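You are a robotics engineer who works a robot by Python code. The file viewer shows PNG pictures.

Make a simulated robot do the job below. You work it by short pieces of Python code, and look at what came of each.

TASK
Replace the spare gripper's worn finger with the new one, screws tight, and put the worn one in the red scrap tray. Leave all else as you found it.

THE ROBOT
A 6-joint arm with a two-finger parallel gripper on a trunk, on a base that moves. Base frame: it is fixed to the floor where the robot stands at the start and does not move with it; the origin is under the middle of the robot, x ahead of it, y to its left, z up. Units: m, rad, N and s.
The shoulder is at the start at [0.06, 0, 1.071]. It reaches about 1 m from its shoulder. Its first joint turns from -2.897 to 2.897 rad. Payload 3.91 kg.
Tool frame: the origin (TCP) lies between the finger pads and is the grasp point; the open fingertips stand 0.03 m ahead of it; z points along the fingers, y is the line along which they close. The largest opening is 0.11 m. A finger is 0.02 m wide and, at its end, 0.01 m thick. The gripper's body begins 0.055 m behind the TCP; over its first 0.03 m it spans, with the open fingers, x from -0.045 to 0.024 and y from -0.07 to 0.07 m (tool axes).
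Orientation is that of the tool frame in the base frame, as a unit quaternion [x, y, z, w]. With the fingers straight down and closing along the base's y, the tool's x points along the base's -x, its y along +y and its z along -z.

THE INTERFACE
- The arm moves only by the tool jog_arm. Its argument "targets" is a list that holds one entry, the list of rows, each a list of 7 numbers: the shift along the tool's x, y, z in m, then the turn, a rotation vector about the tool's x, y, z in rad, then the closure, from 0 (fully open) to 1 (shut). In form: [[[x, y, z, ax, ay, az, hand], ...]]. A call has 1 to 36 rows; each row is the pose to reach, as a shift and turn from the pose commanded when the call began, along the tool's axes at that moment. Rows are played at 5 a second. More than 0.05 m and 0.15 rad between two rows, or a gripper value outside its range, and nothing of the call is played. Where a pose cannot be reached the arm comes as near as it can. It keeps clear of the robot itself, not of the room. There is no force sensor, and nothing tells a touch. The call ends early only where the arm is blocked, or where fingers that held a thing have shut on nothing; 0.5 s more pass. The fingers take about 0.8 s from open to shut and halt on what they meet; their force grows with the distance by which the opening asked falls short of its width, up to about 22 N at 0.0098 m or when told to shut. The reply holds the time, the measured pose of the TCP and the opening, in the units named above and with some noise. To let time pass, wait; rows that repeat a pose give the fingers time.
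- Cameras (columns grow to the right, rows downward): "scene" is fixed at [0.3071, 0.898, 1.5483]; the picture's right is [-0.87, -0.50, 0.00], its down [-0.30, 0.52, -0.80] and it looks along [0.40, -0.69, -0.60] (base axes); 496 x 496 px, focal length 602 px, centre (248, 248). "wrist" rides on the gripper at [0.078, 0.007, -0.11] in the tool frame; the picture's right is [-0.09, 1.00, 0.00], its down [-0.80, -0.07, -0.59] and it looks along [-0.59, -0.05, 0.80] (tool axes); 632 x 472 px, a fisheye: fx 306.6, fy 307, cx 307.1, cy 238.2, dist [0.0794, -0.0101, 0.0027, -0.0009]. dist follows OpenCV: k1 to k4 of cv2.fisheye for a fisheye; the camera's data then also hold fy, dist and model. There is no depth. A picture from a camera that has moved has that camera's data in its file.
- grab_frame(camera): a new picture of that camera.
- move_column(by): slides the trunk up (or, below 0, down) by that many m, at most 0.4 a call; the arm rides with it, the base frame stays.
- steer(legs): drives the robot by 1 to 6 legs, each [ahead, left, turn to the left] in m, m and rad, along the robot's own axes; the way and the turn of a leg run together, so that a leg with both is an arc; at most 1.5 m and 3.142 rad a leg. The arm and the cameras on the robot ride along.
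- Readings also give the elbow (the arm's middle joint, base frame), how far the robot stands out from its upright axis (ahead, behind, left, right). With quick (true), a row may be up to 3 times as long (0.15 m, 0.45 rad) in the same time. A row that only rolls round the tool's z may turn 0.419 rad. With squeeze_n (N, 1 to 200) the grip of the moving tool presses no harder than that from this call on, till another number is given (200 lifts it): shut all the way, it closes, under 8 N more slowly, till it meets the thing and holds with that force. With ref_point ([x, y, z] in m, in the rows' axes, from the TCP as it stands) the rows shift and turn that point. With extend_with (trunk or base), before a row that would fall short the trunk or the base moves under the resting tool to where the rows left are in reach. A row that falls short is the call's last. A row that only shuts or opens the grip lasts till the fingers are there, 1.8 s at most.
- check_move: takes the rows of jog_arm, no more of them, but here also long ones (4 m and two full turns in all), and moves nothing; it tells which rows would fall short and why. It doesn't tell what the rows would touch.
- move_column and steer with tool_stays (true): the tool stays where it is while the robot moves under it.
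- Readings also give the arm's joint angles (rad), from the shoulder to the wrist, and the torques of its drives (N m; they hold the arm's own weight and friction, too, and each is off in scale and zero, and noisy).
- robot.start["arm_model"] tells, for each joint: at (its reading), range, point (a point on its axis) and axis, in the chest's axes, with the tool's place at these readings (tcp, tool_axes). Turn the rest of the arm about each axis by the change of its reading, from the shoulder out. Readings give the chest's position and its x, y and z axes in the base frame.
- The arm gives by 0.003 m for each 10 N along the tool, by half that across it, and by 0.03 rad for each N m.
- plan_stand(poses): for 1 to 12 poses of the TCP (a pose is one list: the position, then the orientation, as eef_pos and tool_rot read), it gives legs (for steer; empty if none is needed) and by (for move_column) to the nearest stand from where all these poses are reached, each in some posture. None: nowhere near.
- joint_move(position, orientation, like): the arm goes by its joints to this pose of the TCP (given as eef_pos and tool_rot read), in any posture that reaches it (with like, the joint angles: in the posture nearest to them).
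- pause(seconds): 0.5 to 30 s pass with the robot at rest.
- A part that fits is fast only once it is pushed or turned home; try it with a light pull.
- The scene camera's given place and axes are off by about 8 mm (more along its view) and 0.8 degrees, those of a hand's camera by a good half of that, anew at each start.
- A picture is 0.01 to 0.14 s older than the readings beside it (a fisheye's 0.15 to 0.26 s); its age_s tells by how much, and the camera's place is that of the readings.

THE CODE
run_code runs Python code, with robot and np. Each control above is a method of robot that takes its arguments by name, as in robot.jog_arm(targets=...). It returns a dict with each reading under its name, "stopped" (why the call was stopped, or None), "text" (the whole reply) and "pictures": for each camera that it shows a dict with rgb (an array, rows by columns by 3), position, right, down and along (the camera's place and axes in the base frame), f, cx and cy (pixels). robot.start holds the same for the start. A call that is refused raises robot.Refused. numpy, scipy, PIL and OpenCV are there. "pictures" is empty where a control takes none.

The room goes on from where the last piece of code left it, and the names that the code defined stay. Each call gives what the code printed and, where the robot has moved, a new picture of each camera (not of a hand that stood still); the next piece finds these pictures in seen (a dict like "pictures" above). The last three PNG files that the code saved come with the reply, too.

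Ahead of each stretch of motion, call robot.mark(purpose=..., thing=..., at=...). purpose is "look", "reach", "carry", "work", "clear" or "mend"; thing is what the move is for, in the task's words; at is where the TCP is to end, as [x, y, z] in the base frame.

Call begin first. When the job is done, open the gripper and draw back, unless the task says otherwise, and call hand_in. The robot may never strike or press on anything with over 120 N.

Request:
begin()

```text
The code runs in /workdir/runs/start0.
time: 0.0
eef_pos: [0.4319, -0.252, 1.2267]
tool_rot: [-0.001, 1.0, 0.0, 0.0]
grip_width: 0.11
joint angles: [0.447, 0.314, 0.0, 1.292, 0.0, 1.536, -0.447]
joint torques: [-0.55, -13.78, -1.29, -6.72, -1.22, 0.32, 0.06]
elbow: [0.1362, -0.0373, 1.4972]
trunk travel left (down, up): [-0.486, 0.054]
robot x, y, heading: [-0.002, 0.0032, -0.002]
stands out: [0.503, 0.28, 0.28, 0.321]
chest position: [0.0005, -0.0004, 1.071]
chest axes: [[1.0, 0.0, -0.0006], [0.0, 1.0, 0.0006], [0.0006, -0.0006, 1.0]]
at 0 s; pictures: scene, wrist
```

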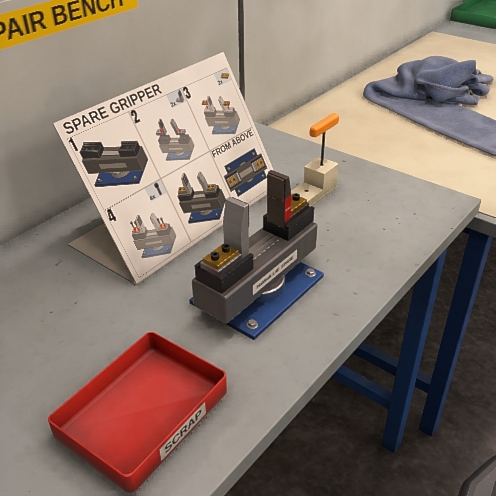

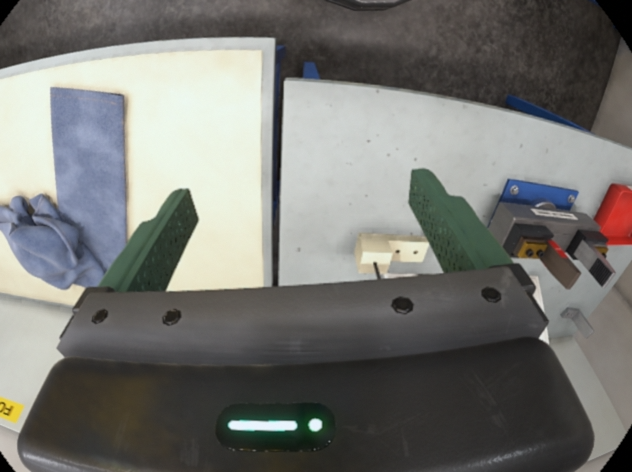

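```python
from PIL import Image
import cv2, json
print(robot.start.keys())
for k,v in robot.start.items():
    if k!='pictures': print(k, v)
for c,p in robot.start['pictures'].items():
    print(c,{k:v for k,v in p.items() if k!='rgb'})
def crop(img,box,s,name):
    im=Image.fromarray(img).crop(box); im=im.resize((int(im.width*s),int(im.height*s)),Image.BICUBIC); im.save(name)
sc=robot.start['pictures']['scene']['rgb']
crop(sc,(40,40,290,290),4,'a.png')
crop(sc,(170,100,370,350),4,'b.png')
crop(robot.start['pictures']['wrist']['rgb'],(340,150,632,330),4,'c.png')
```

```text
dict_keys(['stopped', 'text', 'time', 'eef_pos', 'tool_rot', 'grip_width', 'joint angles', 'joint torques', 'elbow', 'trunk travel left (down, up)', 'robot x, y, heading', 'stands out', 'chest position', 'chest axes', 'pictures', 'arm_model'])
stopped None
text time: 0.0
eef_pos: [0.4319, -0.252, 1.2267]
tool_rot: [-0.001, 1.0, 0.0, 0.0]
grip_width: 0.11
joint angles: [0.447, 0.314, 0.0, 1.292, 0.0, 1.536, -0.447]
joint torques: [-0.55, -13.78, -1.29, -6.72, -1.22, 0.32, 0.06]
elbow: [0.1362, -0.0373, 1.4972]
trunk travel left (down, up): [-0.486, 0.054]
robot x, y, heading: [-0.002, 0.0032, -0.002]
stands out: [0.503, 0.28, 0.28, 0.321]
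chest position: [0.0005, -0.0004, 1.071]
chest axes: [[1.0, 0.0, -0.0006], [0.0, 1.0, 0.0006], [0.0006, -0.0006, 1.0]]
time 0.0
eef_pos [0.4319, -0.252, 1.2267]
tool_rot [-0.001, 1.0, 0.0, 0.0]
grip_width 0.11
joint angles [0.447, 0.314, 0.0, 1.292, 0.0, 1.536, -0.447]
joint torques [-0.55, -13.78, -1.29, -6.72, -1.22, 0.32, 0.06]
elbow [0.1362, -0.0373, 1.4972]
trunk travel left (down, up) [-0.486, 0.054]
robot x, y, heading [-0.002, 0.0032, -0.002]
stands out [0.503, 0.28, 0.28, 0.321]
chest position [0.0005, -0.0004, 1.071]
chest axes [[1.0, 0.0, -0.0006], [0.0, 1.0, 0.0006], [0.0006, -0.0006, 1.0]]
arm_model {'at': [0.44768, 0.31346, 0.0, 1.29242, 0.0, 1.53554, -0.44768], 'range': [[-2.86234, 2.86234], [-1.46608, 2.05949], [0.0, 0.0], [0.03491, 2.6529], [-2.86234, 2.86234], [-2.00713, 2.00713], [-3.00197, 3.00197]], 'point': [[0.0595, 0.0005, -0.1798], [0.0594, 0.0006, 0.0002], [0.0952, -0.0165, 0.1229], [0.1358, -0.0359, 0.4247], [0.238, -0.085, 0.3708], [0.4304, -0.2496, 0.3624], [0.4304, -0.2496, 0.2924]], 'axis': [[0.0006, -0.0006, -1.0], [0.4328, 0.9015, -0.0003], [0.0, 0.0, 0.0], [0.4328, 0.9015, -0.0003], [0.9009, -0.4326, -0.0343], [0.4328, 0.9015, -0.0004], [0.0006, -0.0007, -1.0]], 'slides': [False, False, False, False, False, False, False], 'tcp': [0.4305, -0.2497, 0.1574], 'tool_axes': [[-1.0, 0.0, -0.0006], [0.0, 1.0, -0.0007], [0.0006, -0.0007, -1.0]]}
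scene {'position': array([0.3071, 0.898 , 1.5483]), 'right': array([-0.8661, -0.4998,  0.    ]), 'down': array([-0.3014,  0.5222, -0.7978]), 'along': array([ 0.3988, -0.691 , -0.6029]), 'f': 601.5, 'cx': 248.0, 'cy': 248.0, 'age_s': 0.073}
wrist {'position': array([ 0.3542, -0.2435,  1.3375]), 'right': array([ 8.820e-02,  9.961e-01, -6.000e-04]), 'down': array([ 0.8009, -0.0706,  0.5945]), 'along': array([ 0.5923, -0.0528, -0.804 ]), 'f': 306.6, 'cx': 307.1, 'cy': 238.2, 'fy': 307.0, 'dist': array([ 0.0794, -0.0101,  0.0027, -0.0009]), 'model': 'fisheye', 'age_s': 0.194}
at 0 s; pictures: a.png, b.png, c.png
```

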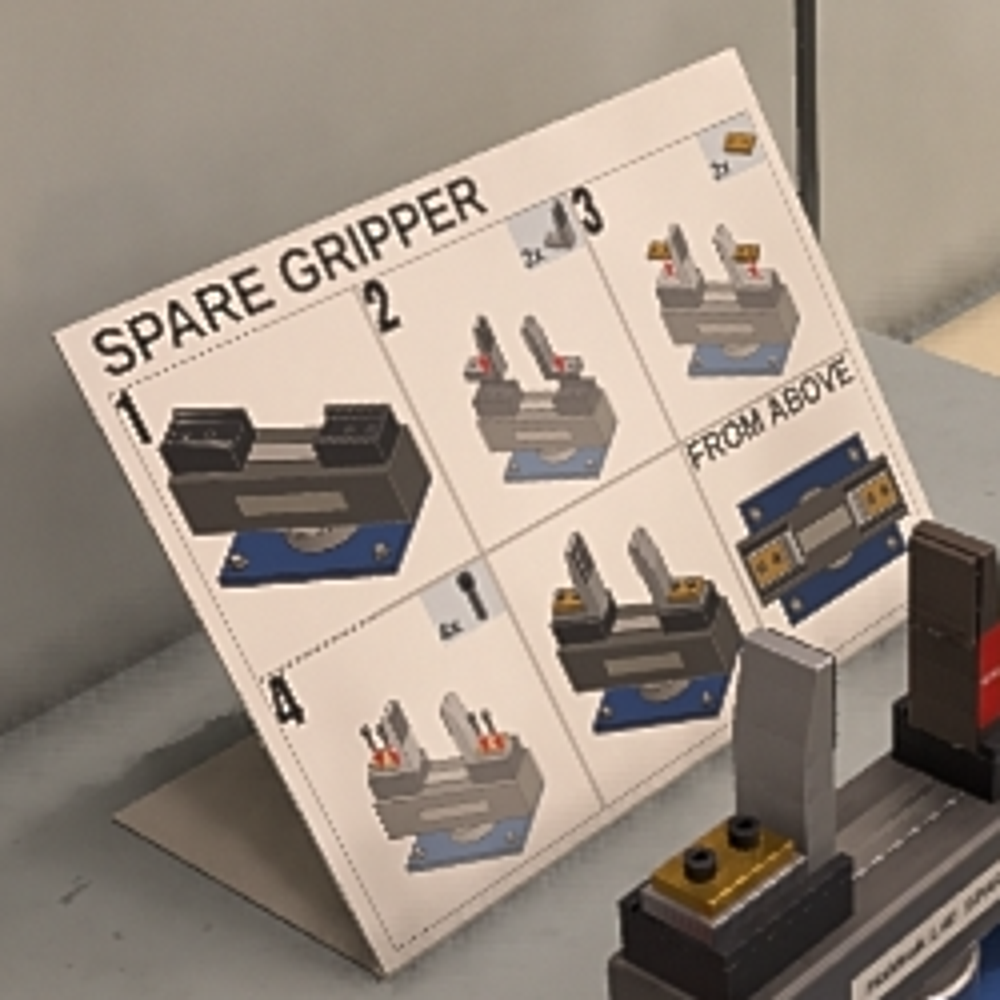

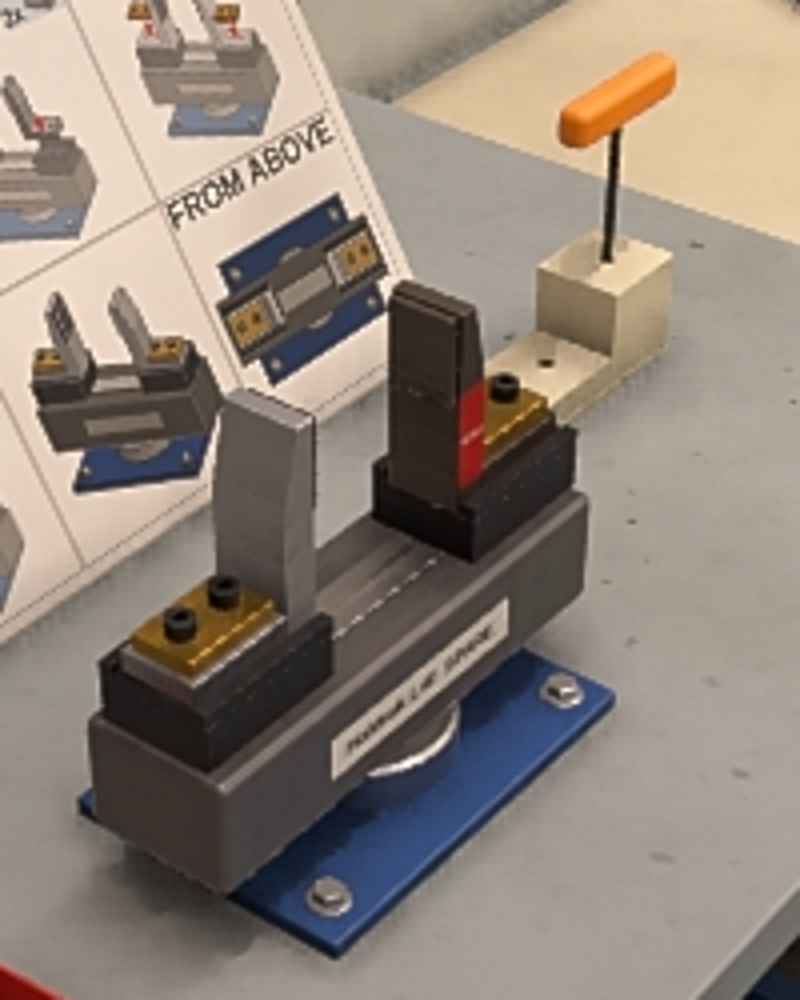

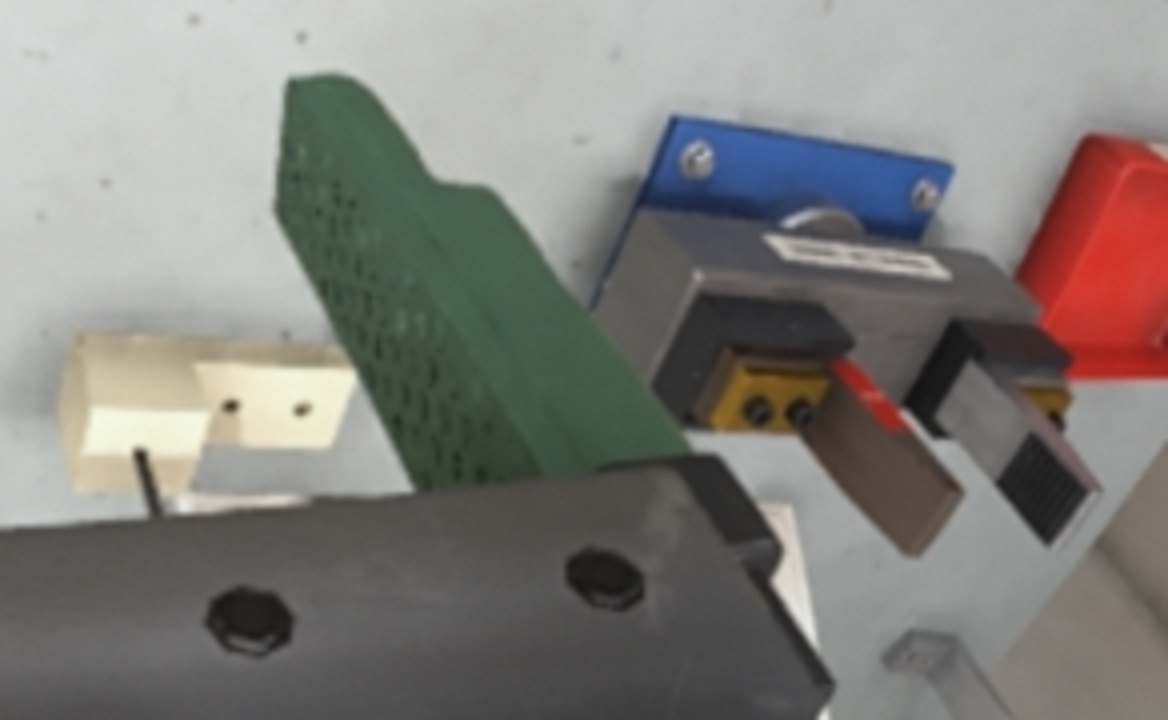

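```python
from scipy.spatial.transform import Rotation as Rot
def ray(cam,u,v):
    if cam.get('model')=='fisheye':
        K=np.array([[cam['f'],0,cam['cx']],[0,cam['fy'],cam['cy']],[0,0,1.]])
        xd=(u-cam['cx'])/cam['f']; yd=(v-cam['cy'])/cam['fy']; td=np.hypot(xd,yd); k=cam['dist']; t=td
        for i in range(30):
            t=t-(t*(1+k[0]*t**2+k[1]*t**4+k[2]*t**6+k[3]*t**8)-td)/(1+3*k[0]*t**2+5*k[1]*t**4+7*k[2]*t**6+9*k[3]*t**8)
        d=np.array([xd/max(td,1e-9)*np.sin(t),yd/max(td,1e-9)*np.sin(t),np.cos(t)])
    else:
        d=np.array([(u-cam['cx'])/cam['f'],(v-cam['cy'])/cam['f'],1.])
    w=d[0]*np.array(cam['right'])+d[1]*np.array(cam['down'])+d[2]*np.array(cam['along'])
    return np.array(cam['position'],float),w/np.linalg.norm(w)
def proj(cam,P):
    d=np.array(P,float)-cam['position']; x,y,z=d@cam['right'],d@cam['down'],d@cam['along']
    if cam.get('model')=='fisheye':
        r=np.hypot(x,y); t=np.arctan2(r,z); k=cam['dist']; td=t*(1+k[0]*t**2+k[1]*t**4+k[2]*t**6+k[3]*t**8)
        return np.array([cam['cx']+cam['f']*td*x/r,cam['cy']+cam['fy']*td*y/r]).T
    return np.array([cam['cx']+cam['f']*x/z,cam['cy']+cam['f']*y/z]).T
def tri(obs):
    A=np.zeros((3,3));b=np.zeros(3);R=[]
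    for cam,u,v in obs:
        o,d=ray(cam,u,v);M=np.eye(3)-np.outer(d,d);A+=M;b+=M@o;R.append((o,M))
    P=np.linalg.solve(A,b)
    return P.round(4),[round(float(np.linalg.norm(M@(P-o))),4) for o,M in R]
def onz(cam,u,v,z):
    o,d=ray(cam,u,v);return (o+d*(z-o[2])/d[2]).round(4)
S0=robot.start['pictures']['scene'];W0=robot.start['pictures']['wrist']
for n,a,b in [('bolt+y',(252.3,323.7),(571.5,198.8)),('bolt-y',(310.7,272),(514.3,190)),('screw outer',(296.2,195.5),(530.5,253.5)),('keyhole',(322,165),(375,262.5)),('hole1',(306.5,190.5),(397.6,251.3)),('corner',(254.5,337),(578.5,191)),('table corner',(481,198),(284,78))]:
    print(n,tri([(S0,*a),(W0,*b)]))
crop(W0['rgb'],(520,260,632,400),7,'c.png')
```

```text
bolt+y (array([0.6461, 0.2938, 0.8714]), [0.0022, 0.0022])
bolt-y (array([0.6205, 0.13  , 0.8723]), [0.0022, 0.0022])
screw outer (array([0.6697, 0.1025, 1.0004]), [0.0024, 0.0024])
keyhole (array([ 0.7308, -0.152 ,  0.9193]), [0.002, 0.002])
hole1 (array([ 0.7397, -0.0998,  0.8815]), [0.0018, 0.0018])
corner (array([0.6308, 0.3131, 0.866 ]), [0.0024, 0.0024])
table corner (array([ 0.4148, -0.2824,  0.8653]), [0.0047, 0.0047])
at 0 s; pictures: c.png
```

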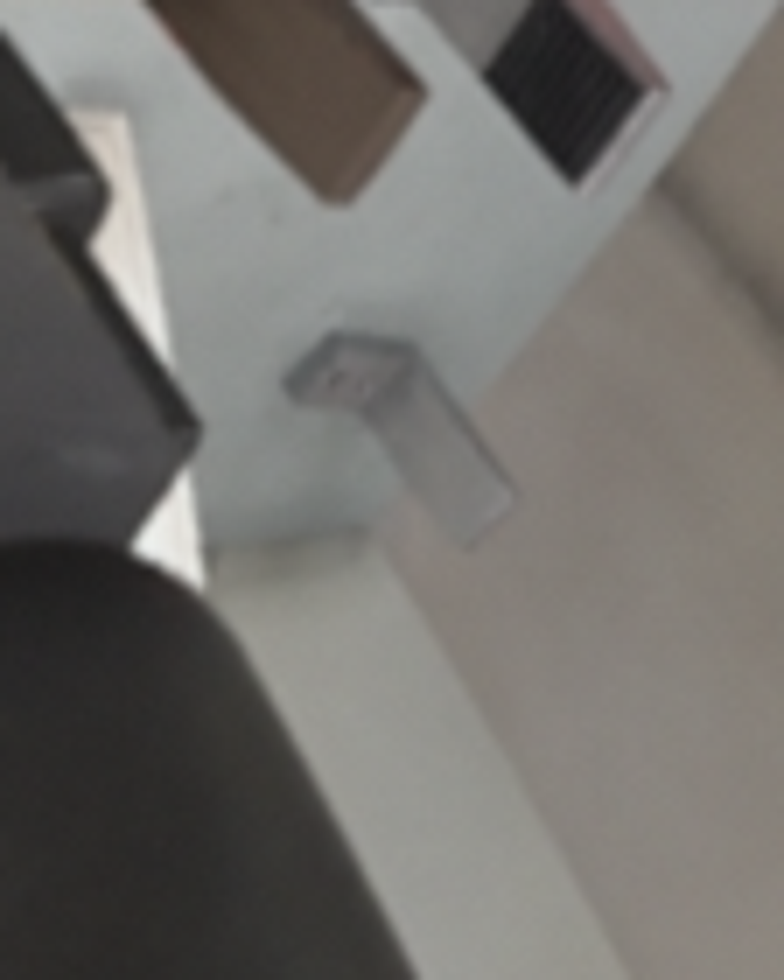

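```python
zt=0.86
print('new finger',onz(W0,569.5,314,zt+0.01), onz(W0,580,313,zt+0.01), onz(W0,590,334,zt+0.12))
print('tray',[onz(S0,*p,zt+0.03) for p in [(48,420),(152,331),(228,374),(130,478)]])
print('card',[onz(S0,*p,zt) for p in [(136,284),(68,245)]], onz(W0,538,275,zt))
for z in (1.0,1.05,1.1,1.15): print(z,onz(S0,53,122,z),onz(S0,223,52,z))
print('table',[onz(S0,*p,zt) for p in [(481,198),(268,126),(210,495),(0,262)]],[onz(W0,*p,zt) for p in [(284,78),(630,148),(573,336),(630,262)]])
print('worn top',tri([(S0,287.5,175.5),(W0,580.5,273.5)]), 'good top',tri([(S0,248.5,204),(W0,615,272.5)]))
for z in (0.98,1.0,1.02,1.05): print(z,onz(S0,324.5,125,z),onz(S0,312,130,z),onz(S0,337,117,z))
print(onz(S0,215,255,1.0),onz(S0,226,247,1.0),onz(W0,540.5,253.5,1.0),onz(W0,530.5,253.5,1.0))
```

```text
new finger [1.064  0.5174 0.87  ] [1.0715 0.5697 0.87  ] [1.0216 0.4977 0.98  ]
tray [array([0.7829, 0.6006, 0.89  ]), array([0.7645, 0.4002, 0.89  ]), array([0.6187, 0.415 , 0.89  ]), array([0.6359, 0.6129, 0.89  ])]
card [array([0.8805, 0.2985, 0.86  ]), array([1.065 , 0.2728, 0.86  ])] [0.874  0.3022 0.86  ]
1.0 [1.2416 0.0948 1.    ] [ 1.1593 -0.4456  1.    ]
1.05 [1.1564 0.1681 1.05  ] [ 1.0816 -0.3231  1.05  ]
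1.1 [1.0712 0.2413 1.1   ] [ 1.0039 -0.2006  1.1   ]
1.15 [0.9859 0.3145 1.15  ] [ 0.9262 -0.0781  1.15  ]
table [array([ 0.4204, -0.2924,  0.86  ]), array([ 0.9799, -0.3715,  0.86  ]), array([0.551 , 0.5688, 0.86  ]), array([1.1365, 0.3744, 0.86  ])] [array([ 0.4108, -0.2829,  0.86  ]), array([0.5251, 0.4453, 0.86  ]), array([1.2271, 0.6428, 0.86  ]), array([0.8807, 0.6901, 0.86  ])]
worn top (array([0.6608, 0.1583, 1.0698]), [0.0029, 0.0029]) good top (array([0.6745, 0.2571, 1.0682]), [0.0024, 0.0024])
0.98 [ 0.7598 -0.2151  0.98  ] [ 0.7728 -0.1798  0.98  ] [ 0.7524 -0.2656  0.98  ]
1.0 [ 0.7438 -0.1759  1.    ] [ 0.7564 -0.1419  1.    ] [ 0.7368 -0.2246  1.    ]
1.02 [ 0.7279 -0.1368  1.02  ] [ 0.74  -0.104  1.02 ] [ 0.7211 -0.1837  1.02  ]
1.05 [ 0.704 -0.078  1.05 ] [ 0.7154 -0.0471  1.05  ] [ 0.6976 -0.1223  1.05  ]
[0.7037 0.3091 1.    ] [0.6999 0.2841 1.    ] [0.6694 0.1244 1.    ] [0.6669 0.1015 1.    ]
at 0 s; pictures: none, as the robot has not moved
```

```python
print('legs',onz(W0,304,63,0),onz(W0,315,63,0),onz(W0,508,96,0),onz(W0,505,104,0),'base',onz(W0,370,10,0.3),onz(W0,370,10,0.1))
for i in range(4):
    r=robot.grab_frame(camera='wrist'); print(r['text'][:300].replace('\n',' | ')); print({k:v for k,v in r['pictures']['wrist'].items() if k!='rgb'})
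def Rdown(yaw):
    # yaw=0: tool x -> -X, tool y -> +Y ; yaw about base z
    return Rot.from_euler('z',yaw)*Rot.from_quat([0,1,0,0])
th=np.radians(-9)
q=list(Rdown(th+np.pi/2).as_quat()); print(Rdown(th+np.pi/2).as_matrix().round(2))
poses=[[0.733,-0.152,1.01]+q,[0.733,-0.152,1.16]+q,[0.74,-0.1,0.91]+q,[0.67,0.11,1.02]+q,[0.67,0.11,1.18]+q,[0.70,0.51,0.95]+q,[1.07,0.55,0.95]+q,[1.07,0.55,1.05]+q]
print(robot.plan_stand(poses=poses)['text'])
```

```text
legs [ 0.459 -0.266  0.   ] [ 0.4628 -0.2216  0.    ] [0.607  0.6667 0.    ] [0.6461 0.6567 0.    ] base [ 0.2821 -0.0468  0.3   ] [ 0.2682 -0.0089  0.1   ]
taken
{'position': array([ 0.3542, -0.2435,  1.3375]), 'right': array([ 8.820e-02,  9.961e-01, -6.000e-04]), 'down': array([ 0.8009, -0.0706,  0.5945]), 'along': array([ 0.5923, -0.0528, -0.804 ]), 'f': 306.6, 'cx': 307.1, 'cy': 238.2, 'fy': 307.0, 'dist': array([ 0.0794, -0.0101,  0.0027, -0.0009]), 'model': 'fisheye', 'age_s': 0.194}
taken
{'position': array([ 0.3542, -0.2435,  1.3375]), 'right': array([ 8.820e-02,  9.961e-01, -6.000e-04]), 'down': array([ 0.8009, -0.0706,  0.5945]), 'along': array([ 0.5923, -0.0528, -0.804 ]), 'f': 306.6, 'cx': 307.1, 'cy': 238.2, 'fy': 307.0, 'dist': array([ 0.0794, -0.0101,  0.0027, -0.0009]), 'model': 'fisheye', 'age_s': 0.194}
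taken
{'position': array([ 0.3542, -0.2435,  1.3375]), 'right': array([ 8.820e-02,  9.961e-01, -6.000e-04]), 'down': array([ 0.8009, -0.0706,  0.5945]), 'along': array([ 0.5923, -0.0528, -0.804 ]), 'f': 306.6, 'cx': 307.1, 'cy': 238.2, 'fy': 307.0, 'dist': array([ 0.0794, -0.0101,  0.0027, -0.0009]), 'model': 'fisheye', 'age_s': 0.194}
taken
{'position': array([ 0.3542, -0.2435,  1.3375]), 'right': array([ 8.820e-02,  9.961e-01, -6.000e-04]), 'down': array([ 0.8009, -0.0706,  0.5945]), 'along': array([ 0.5923, -0.0528, -0.804 ]), 'f': 306.6, 'cx': 307.1, 'cy': 238.2, 'fy': 307.0, 'dist': array([ 0.0794, -0.0101,  0.0027, -0.0009]), 'model': 'fisheye', 'age_s': 0.194}
[[-0.16 -0.99  0.  ]
 [-0.99  0.16  0.  ]
 [-0.    0.   -1.  ]]
legs: [[0.525, 0.3, 0.0]]
by: -0.2
at 0 s; pictures: scene, wrist
```

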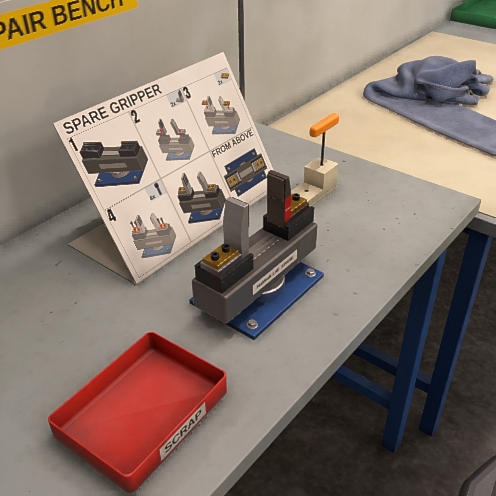

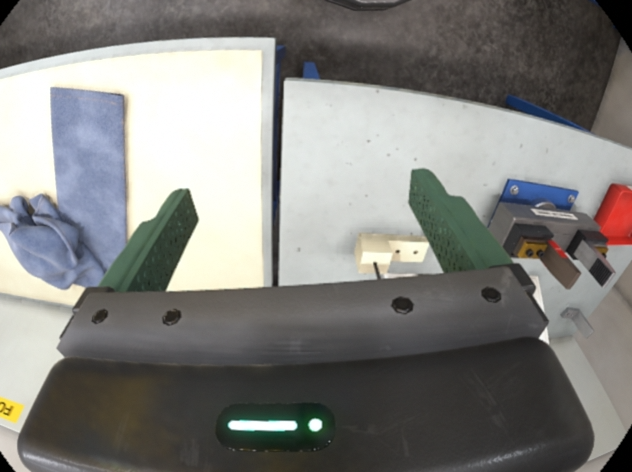

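```python
from scipy.optimize import least_squares
AM=robot.start['arm_model']
def fk(qj):
    p=np.array(AM['tcp']);R=np.array(AM['tool_axes']).T
    for i in range(6,-1,-1):
        ax=np.array(AM['axis'][i]); 
        if np.linalg.norm(ax)<.5: continue
        M=Rot.from_rotvec(ax/np.linalg.norm(ax)*(qj[i]-AM['at'][i])).as_matrix(); o=np.array(AM['point'][i])
        p=o+M@(p-o);R=M@R
    return p,Rot.from_matrix(R)
idx=[0,1,3,4,5,6]
def ik(P,R,base,q0=None):
    bx,by,h,cz=base; Rb=Rot.from_euler('z',h); p=Rb.inv().apply(np.array(P)-[bx,by,cz]); Rl=Rb.inv()*R
    q=np.array(AM['at'] if q0 is None else q0,float)
    def f(x):
        q[idx]=x;pp,RR=fk(q);return np.r_[pp-p,0.3*(RR*Rl.inv()).as_rotvec()]
    rg=np.array(AM['range'])[idx]
    s=least_squares(f,np.clip(q[idx],rg[:,0]+1e-3,rg[:,1]-1e-3),bounds=(rg[:,0],rg[:,1]));q[idx]=s.x
    return q.round(2),round(float(np.linalg.norm(s.fun)),4)
for base in [(0.27,0.38,0,1.071),(0.27,0.38,0,1.12),(0.25,0.45,0,1.12),(0.22,0.38,0,1.12)]:
    print(base)
    for p in poses: print('  ',p[:3],ik(p[:3],Rot.from_quat(p[3:]),base))
def grab(cam,n=8):
    ims=[]
    for i in range(n):
        p=robot.grab_frame(camera=cam)['pictures'][cam]; ims.append(p['rgb'].astype(np.float32))
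    p=dict(p);p['f32']=np.mean(ims,0);p['rgb']=p['f32'].round().clip(0,255).astype(np.uint8);p['sd']=np.std(ims,0).mean();return p
S0=grab('scene',12);W0=grab('wrist',12);print(S0['sd'],W0['sd'])
crop(S0['rgb'],(250,100,350,250),7,'a.png')
crop(S0['rgb'],(180,185,280,305),8,'b.png')
crop(S0['rgb'],(70,125,170,205),10,'c.png')
```

```text
(0.27, 0.38, 0, 1.071)
   [0.733, -0.152, 1.01] (array([ 0.82,  0.98,  0.  ,  0.84,  0.  ,  1.32, -2.24]), 0.0)
   [0.733, -0.152, 1.16] (array([ 0.82,  0.89,  0.  ,  0.59,  0.  ,  1.66, -2.24]), 0.0)
   [0.74, -0.1, 0.91] (array([ 0.76,  1.03,  0.  ,  1.07,  0.  ,  1.05, -2.17]), 0.0)
   [0.67, 0.11, 1.02] (array([ 0.52,  0.5 ,  0.  ,  1.68,  0.  ,  0.96, -1.94]), 0.0)
   [0.67, 0.11, 1.18] (array([ 0.52,  0.31,  0.  ,  1.43,  0.  ,  1.4 , -1.94]), 0.0)
   [0.7, 0.51, 0.95] (array([-0.5 ,  0.57,  0.  ,  1.86,  0.  ,  0.71, -0.91]), 0.0)
   [1.07, 0.55, 0.95] (array([-0.31,  1.31,  0.  ,  0.34,  0.  ,  1.49, -1.1 ]), 0.0)
   [1.07, 0.55, 1.05] (array([-0.31,  1.26,  0.  ,  0.17,  0.  ,  1.72, -1.1 ]), 0.0)
(0.27, 0.38, 0, 1.12)
   [0.733, -0.152, 1.01] (array([ 0.82,  1.03,  0.  ,  0.88,  0.  ,  1.23, -2.24]), 0.0)
   [0.733, -0.152, 1.16] (array([ 0.82,  0.9 ,  0.  ,  0.7 ,  0.  ,  1.54, -2.24]), 0.0)
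   [0.74, -0.1, 0.91] (array([ 0.76,  1.1 ,  0.  ,  1.07,  0.  ,  0.97, -2.17]), 0.0)
   [0.67, 0.11, 1.02] (array([ 0.52,  0.59,  0.  ,  1.72,  0.  ,  0.83, -1.94]), 0.0)
   [0.67, 0.11, 1.18] (array([ 0.52,  0.35,  0.  ,  1.52,  0.  ,  1.27, -1.94]), 0.0)
   [0.7, 0.51, 0.95] (array([-0.5 ,  0.69,  0.  ,  1.88,  0.  ,  0.57, -0.91]), 0.0)
   [1.07, 0.55, 0.95] (array([-0.31,  1.36,  0.  ,  0.37,  0.  ,  1.41, -1.1 ]), 0.0)
   [1.07, 0.55, 1.05] (array([-0.31,  1.27,  0.  ,  0.27,  0.  ,  1.6 , -1.1 ]), 0.0)
(0.25, 0.45, 0, 1.12)
   [0.733, -0.152, 1.01] (array([ 0.87,  1.21,  0.  ,  0.51,  0.  ,  1.42, -2.28]), 0.0)
   [0.733, -0.152, 1.16] (array([ 0.87,  1.15,  0.  ,  0.23,  0.  ,  1.77, -2.28]), 0.0)
   [0.74, -0.1, 0.91] (array([ 0.81,  1.23,  0.  ,  0.76,  0.  ,  1.14, -2.23]), 0.0)
   [0.67, 0.11, 1.02] (array([ 0.63,  0.69,  0.  ,  1.53,  0.  ,  0.92, -2.04]), 0.0)
   [0.67, 0.11, 1.18] (array([ 0.63,  0.49,  0.  ,  1.34,  0.  ,  1.32, -2.04]), 0.0)
   [0.7, 0.51, 0.95] (array([-0.32,  0.69,  0.  ,  1.87,  0.  ,  0.58, -1.1 ]), 0.0)
   [1.07, 0.55, 0.95] (array([-0.21,  1.38,  0.  ,  0.31,  0.  ,  1.45, -1.2 ]), 0.0)
   [1.07, 0.55, 1.05] (array([-0.21,  1.31,  0.  ,  0.2 ,  0.  ,  1.64, -1.2 ]), 0.0)
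(0.22, 0.38, 0, 1.12)
   [0.733, -0.152, 1.01] (array([ 0.77,  1.11,  0.  ,  0.73,  0.  ,  1.31, -2.19]), 0.0)
   [0.733, -0.152, 1.16] (array([ 0.77,  1.  ,  0.  ,  0.52,  0.  ,  1.63, -2.19]), 0.0)
   [0.74, -0.1, 0.91] (array([ 0.71,  1.16,  0.  ,  0.93,  0.  ,  1.05, -2.12]), 0.0)
   [0.67, 0.11, 1.02] (array([ 0.47,  0.66,  0.  ,  1.6 ,  0.  ,  0.89, -1.88]), 0.0)
   [0.67, 0.11, 1.18] (array([ 0.47,  0.44,  0.  ,  1.41,  0.  ,  1.3 , -1.88]), 0.0)
   [0.7, 0.51, 0.95] (array([-0.45,  0.74,  0.  ,  1.74,  0.  ,  0.66, -0.97]), 0.0)
   [1.07, 0.55, 0.95] (array([-0.29,  1.51,  0.  ,  0.03, -0.  ,  1.57, -1.12]), 0.0153)
   [1.07, 0.55, 1.05] (array([-0.29,  1.39,  0.  ,  0.03, -0.  ,  1.67, -1.12]), 0.024)
0.71568424 7.1819644
at 0 s; pictures: a.png, b.png, c.png
```

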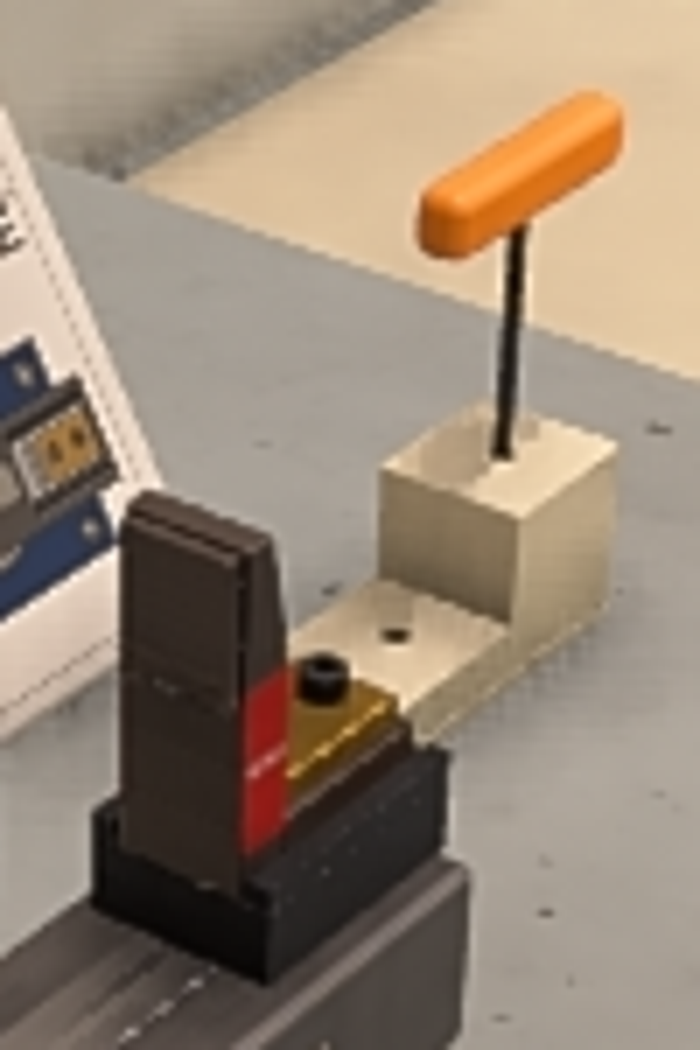

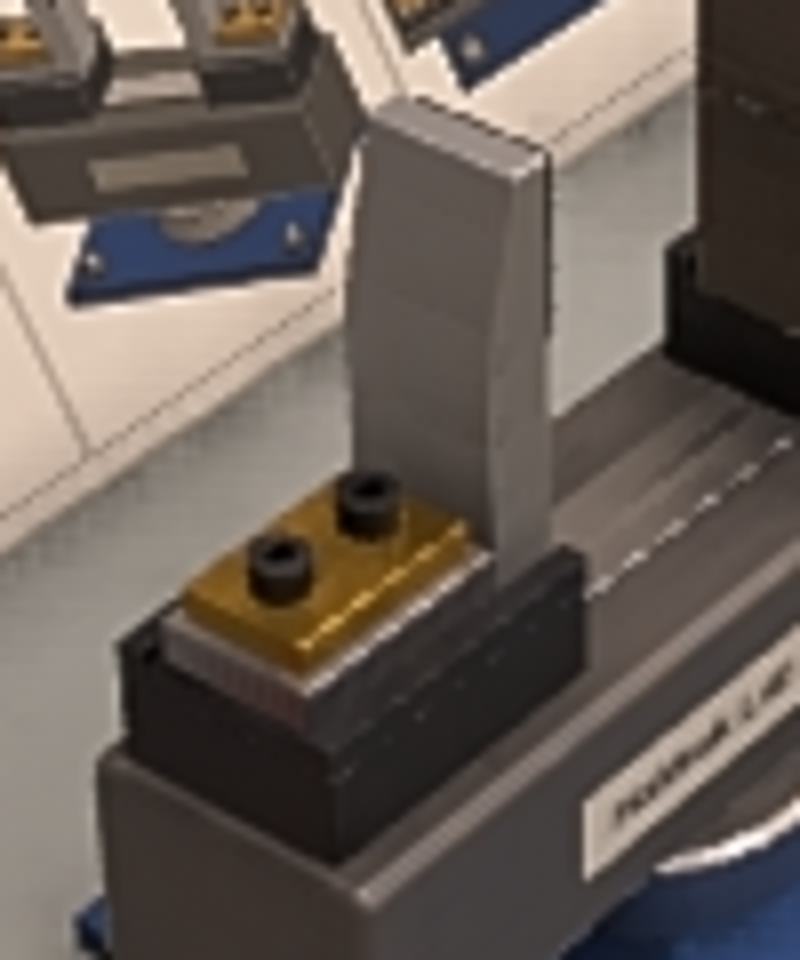

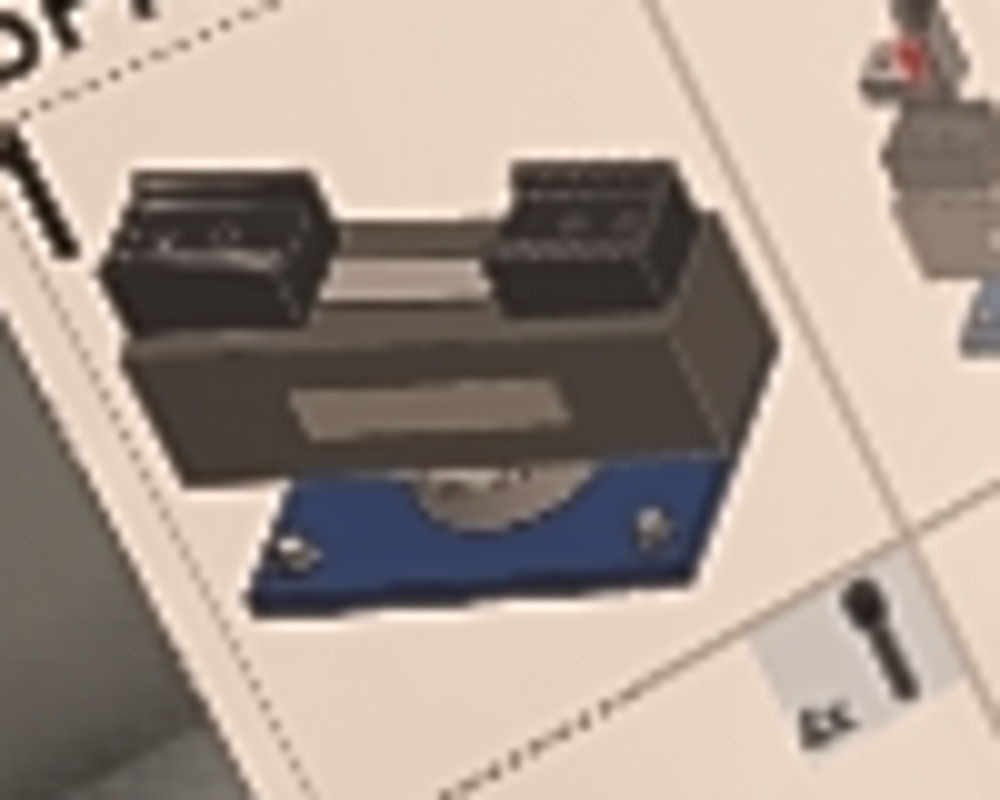

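```python
LOG=[]
def show(r):
    LOG.append({k:v for k,v in r.items() if k!='pictures'})
    print('t',r['time'],'stopped',r['stopped'],'pos',r['eef_pos'],'rot',r['tool_rot'],'w',r['grip_width'],'\n q',r['joint angles'],'tq',r['joint torques'],'base',r['robot x, y, heading'],'chest',r['chest position'])
robot.mark(purpose='reach',thing='hex key',at=[0.632,0.128,1.227])
r=robot.steer(legs=[[0.2,0.38,0.0]]);show(r);print(r['text'])
W1=grab('wrist',8);S1=grab('scene',4)
print({k:v for k,v in W1.items() if k not in('rgb','f32')})
crop(W1['rgb'],(0,0,632,472),2,'a.png')
```

```text
t 2.7 stopped None pos [0.6325, 0.129, 1.2276] rot [-0.002, 1.0, 0.001, -0.001] w 0.11 
 q [0.449, 0.314, 0.0, 1.292, 0.0, 1.538, -0.449] tq [-0.35, -13.63, -1.23, -7.08, -1.12, 0.34, 0.01] base [0.1997, 0.3824, 0.005] chest [0.2016, 0.3793, 1.0706]
time: 2.7
eef_pos: [0.6325, 0.129, 1.2276]
tool_rot: [-0.002, 1.0, 0.001, -0.001]
grip_width: 0.11
joint angles: [0.449, 0.314, 0.0, 1.292, 0.0, 1.538, -0.449]
joint torques: [-0.35, -13.63, -1.23, -7.08, -1.12, 0.34, 0.01]
elbow: [0.3349, 0.3455, 1.4975]
trunk travel left (down, up): [-0.486, 0.054]
robot x, y, heading: [0.1997, 0.3824, 0.005]
stands out: [0.503, 0.28, 0.28, 0.322]
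chest position: [0.2016, 0.3793, 1.0706]
chest axes: [[1.0, 0.0014, -0.0004], [-0.0014, 1.0, 0.001], [0.0004, -0.001, 1.0]]
{'position': array([0.554 , 0.1373, 1.3385]), 'right': array([8.760e-02, 9.961e-01, 9.000e-04]), 'down': array([ 0.8012, -0.071 ,  0.5941]), 'along': array([ 0.5919, -0.0513, -0.8044]), 'f': 306.6, 'cx': 307.1, 'cy': 238.2, 'fy': 307.0, 'dist': array([ 0.0794, -0.0101,  0.0027, -0.0009]), 'model': 'fisheye', 'age_s': 0.212, 'sd': np.float32(7.5362353)}
at 3 s; pictures: scene, wrist, a.png
```

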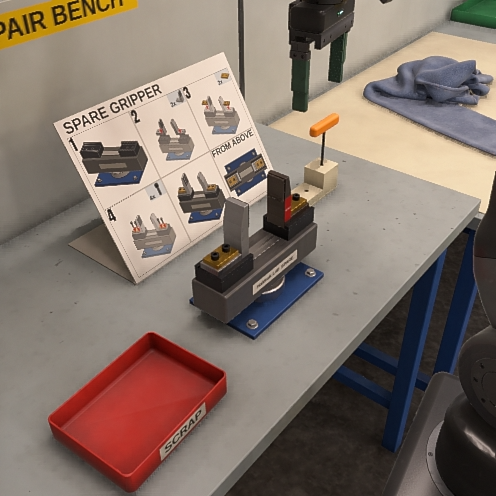

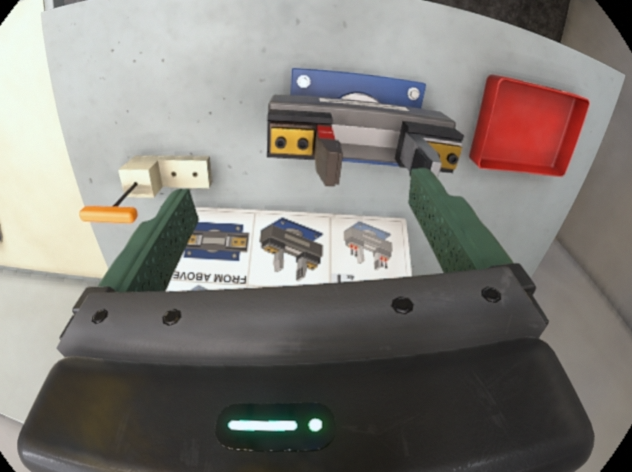

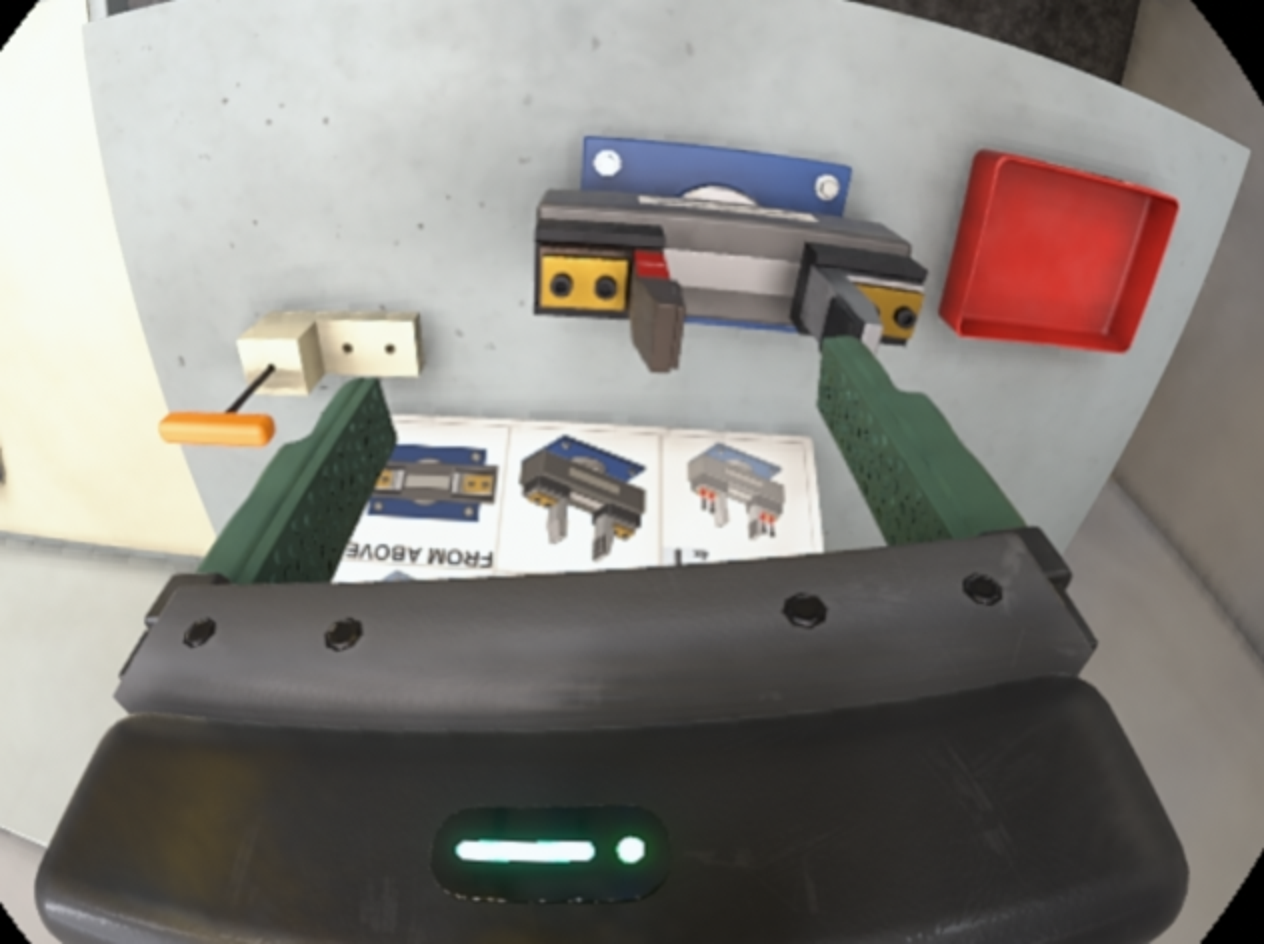

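```python
def axdist(cam,u,v,c):
    o,d=ray(cam,u,v);t=((np.array(c)-o[:2])@d[:2])/(d[:2]@d[:2]);P=o+t*d;return P.round(3),np.linalg.norm(P[:2]-c).round(3)
for p in [(459,365),(435,452),(427,460),(472,250)]: print(p,axdist(S1,*p,(0.2616,0.379)))
for z in (0.3,0.5,0.7,0.75,0.8,0.85): print(z,onz(S1,433,376,z),onz(S1,384,494,z),onz(S1,447,372,z))
print(onz(S0,467,481,0.3),onz(S0,462,494,0.3))
crop(np.clip(S1['f32']*1.8,0,255).astype(np.uint8),(346,296,496,496),5,'a.png')
crop(W1['rgb'],(255,85,365,195),9,'b.png')
crop(W1['rgb'],(70,140,230,235),7,'c.png')
```

```text
(459, 365) (array([0.332, 0.382, 1.037]), np.float64(0.07))
(435, 452) (array([0.328, 0.382, 0.874]), np.float64(0.067))
(427, 460) (array([0.334, 0.383, 0.854]), np.float64(0.073))
(472, 250) (array([0.351, 0.387, 1.195]), np.float64(0.09))
0.3 [ 0.4174 -0.2872  0.3   ] [0.4142 0.1048 0.3   ] [ 0.3886 -0.3199  0.3   ]
0.5 [ 0.3997 -0.0973  0.5   ] [0.397  0.2319 0.5   ] [ 0.3756 -0.1248  0.5   ]
0.7 [0.3821 0.0926 0.7   ] [0.3799 0.359  0.7   ] [0.3625 0.0703 0.7   ]
0.75 [0.3776 0.1401 0.75  ] [0.3756 0.3907 0.75  ] [0.3592 0.1191 0.75  ]
0.8 [0.3732 0.1875 0.8   ] [0.3713 0.4225 0.8   ] [0.356  0.1679 0.8   ]
0.85 [0.3688 0.235  0.85  ] [0.367  0.4543 0.85  ] [0.3527 0.2167 0.85  ]
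[ 0.2615 -0.0201  0.3   ] [0.2633 0.0177 0.3   ]
at 3 s; pictures: a.png, b.png, c.png
```

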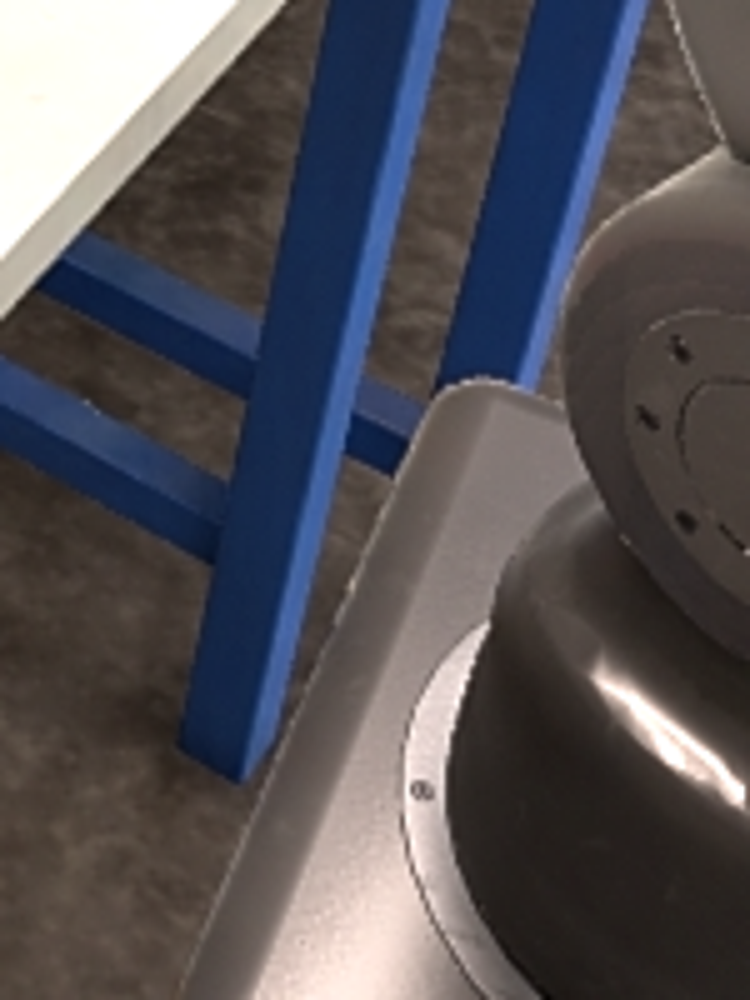

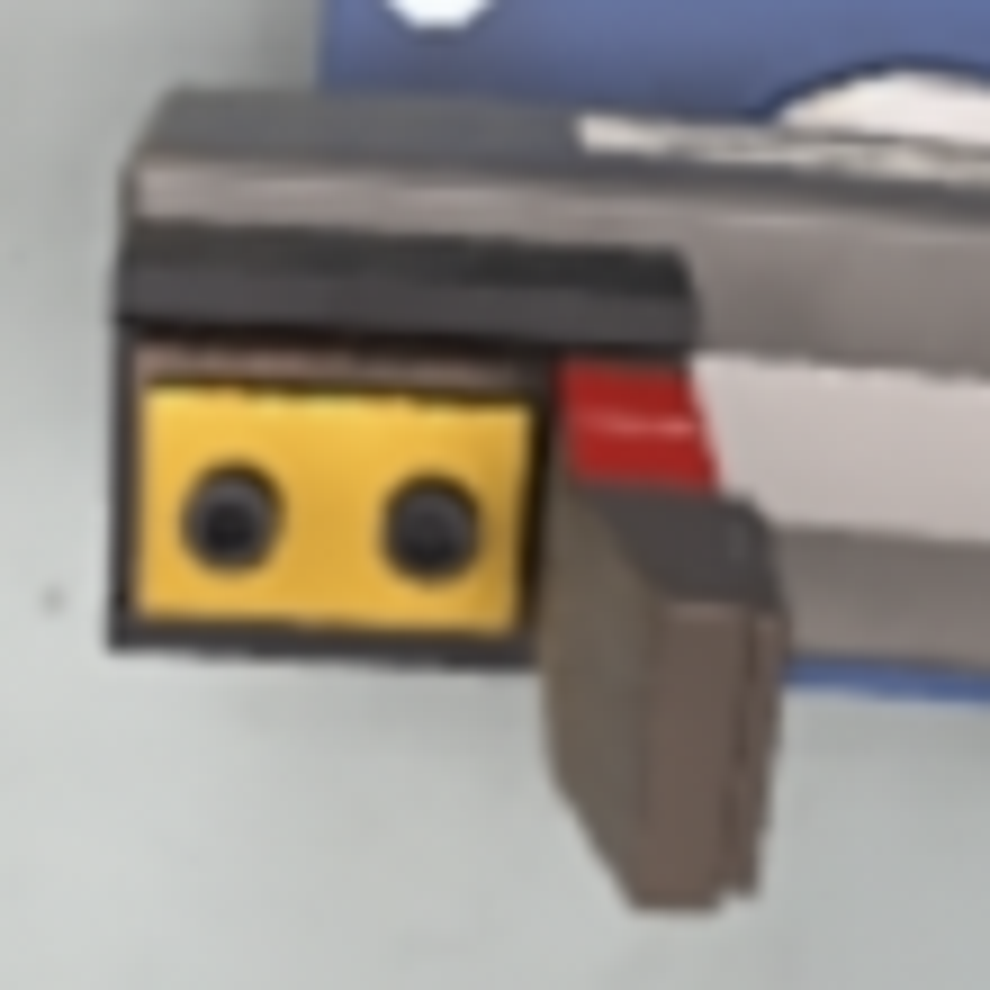

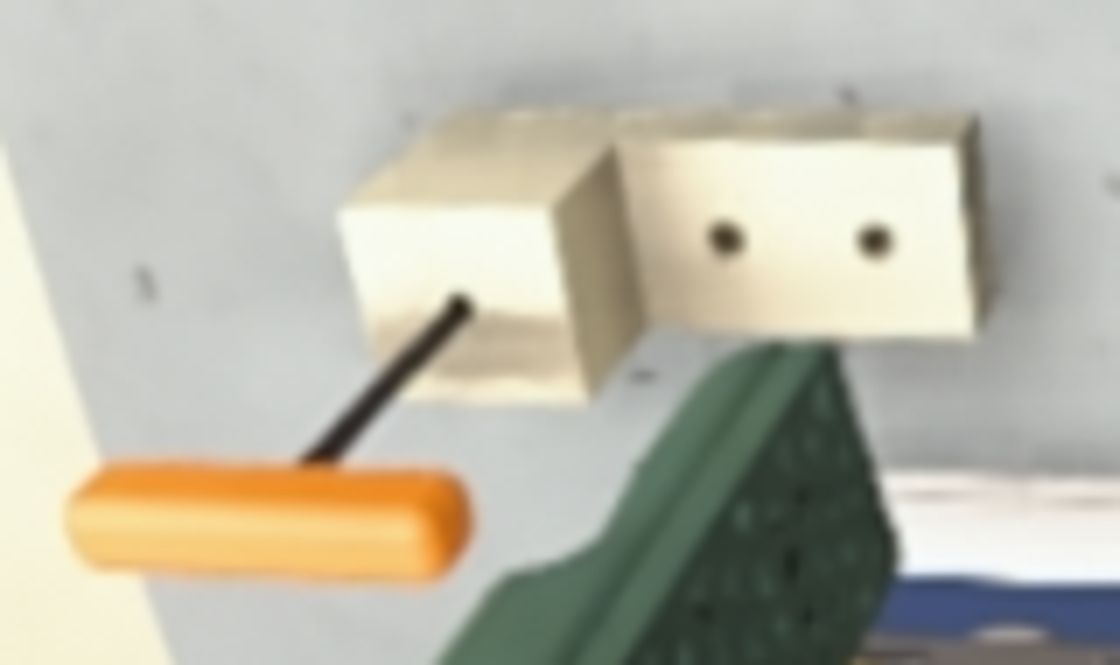

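```python
robot.mark(purpose='reach',thing='hex key',at=[0.68,0.077,1.227])
r=robot.steer(legs=[[0.086,0.016,-0.15]]);show(r);print(r['chest axes'])
W2=grab('wrist',10);S2=grab('scene',4)
print({k:v for k,v in W2.items() if k not in('rgb','f32')})
crop(W2['rgb'],(0,0,632,300),2.5,'a.png')
```

```text
t 4.2 stopped None pos [0.6788, 0.0783, 1.2288] rot [0.074, 0.997, 0.001, -0.001] w 0.11 
 q [0.449, 0.314, 0.0, 1.29, 0.0, 1.538, -0.449] tq [-0.47, -14.2, -1.26, -6.93, -1.31, 0.32, 0.06] base [0.2918, 0.3871, -0.152] chest [0.2885, 0.3893, 1.0712]
[[0.9891, -0.1474, -0.0008], [0.1474, 0.9891, 0.0006], [0.0007, -0.0007, 1.0]]
{'position': array([0.6038, 0.0963, 1.3388]), 'right': array([0.2336, 0.9724, 0.002 ]), 'down': array([ 0.7831, -0.1894,  0.5924]), 'along': array([ 0.5763, -0.1368, -0.8056]), 'f': 306.6, 'cx': 307.1, 'cy': 238.2, 'fy': 307.0, 'dist': array([ 0.0794, -0.0101,  0.0027, -0.0009]), 'model': 'fisheye', 'age_s': 0.213, 'sd': np.float32(9.739179)}
at 4 s; pictures: scene, wrist, a.png
```

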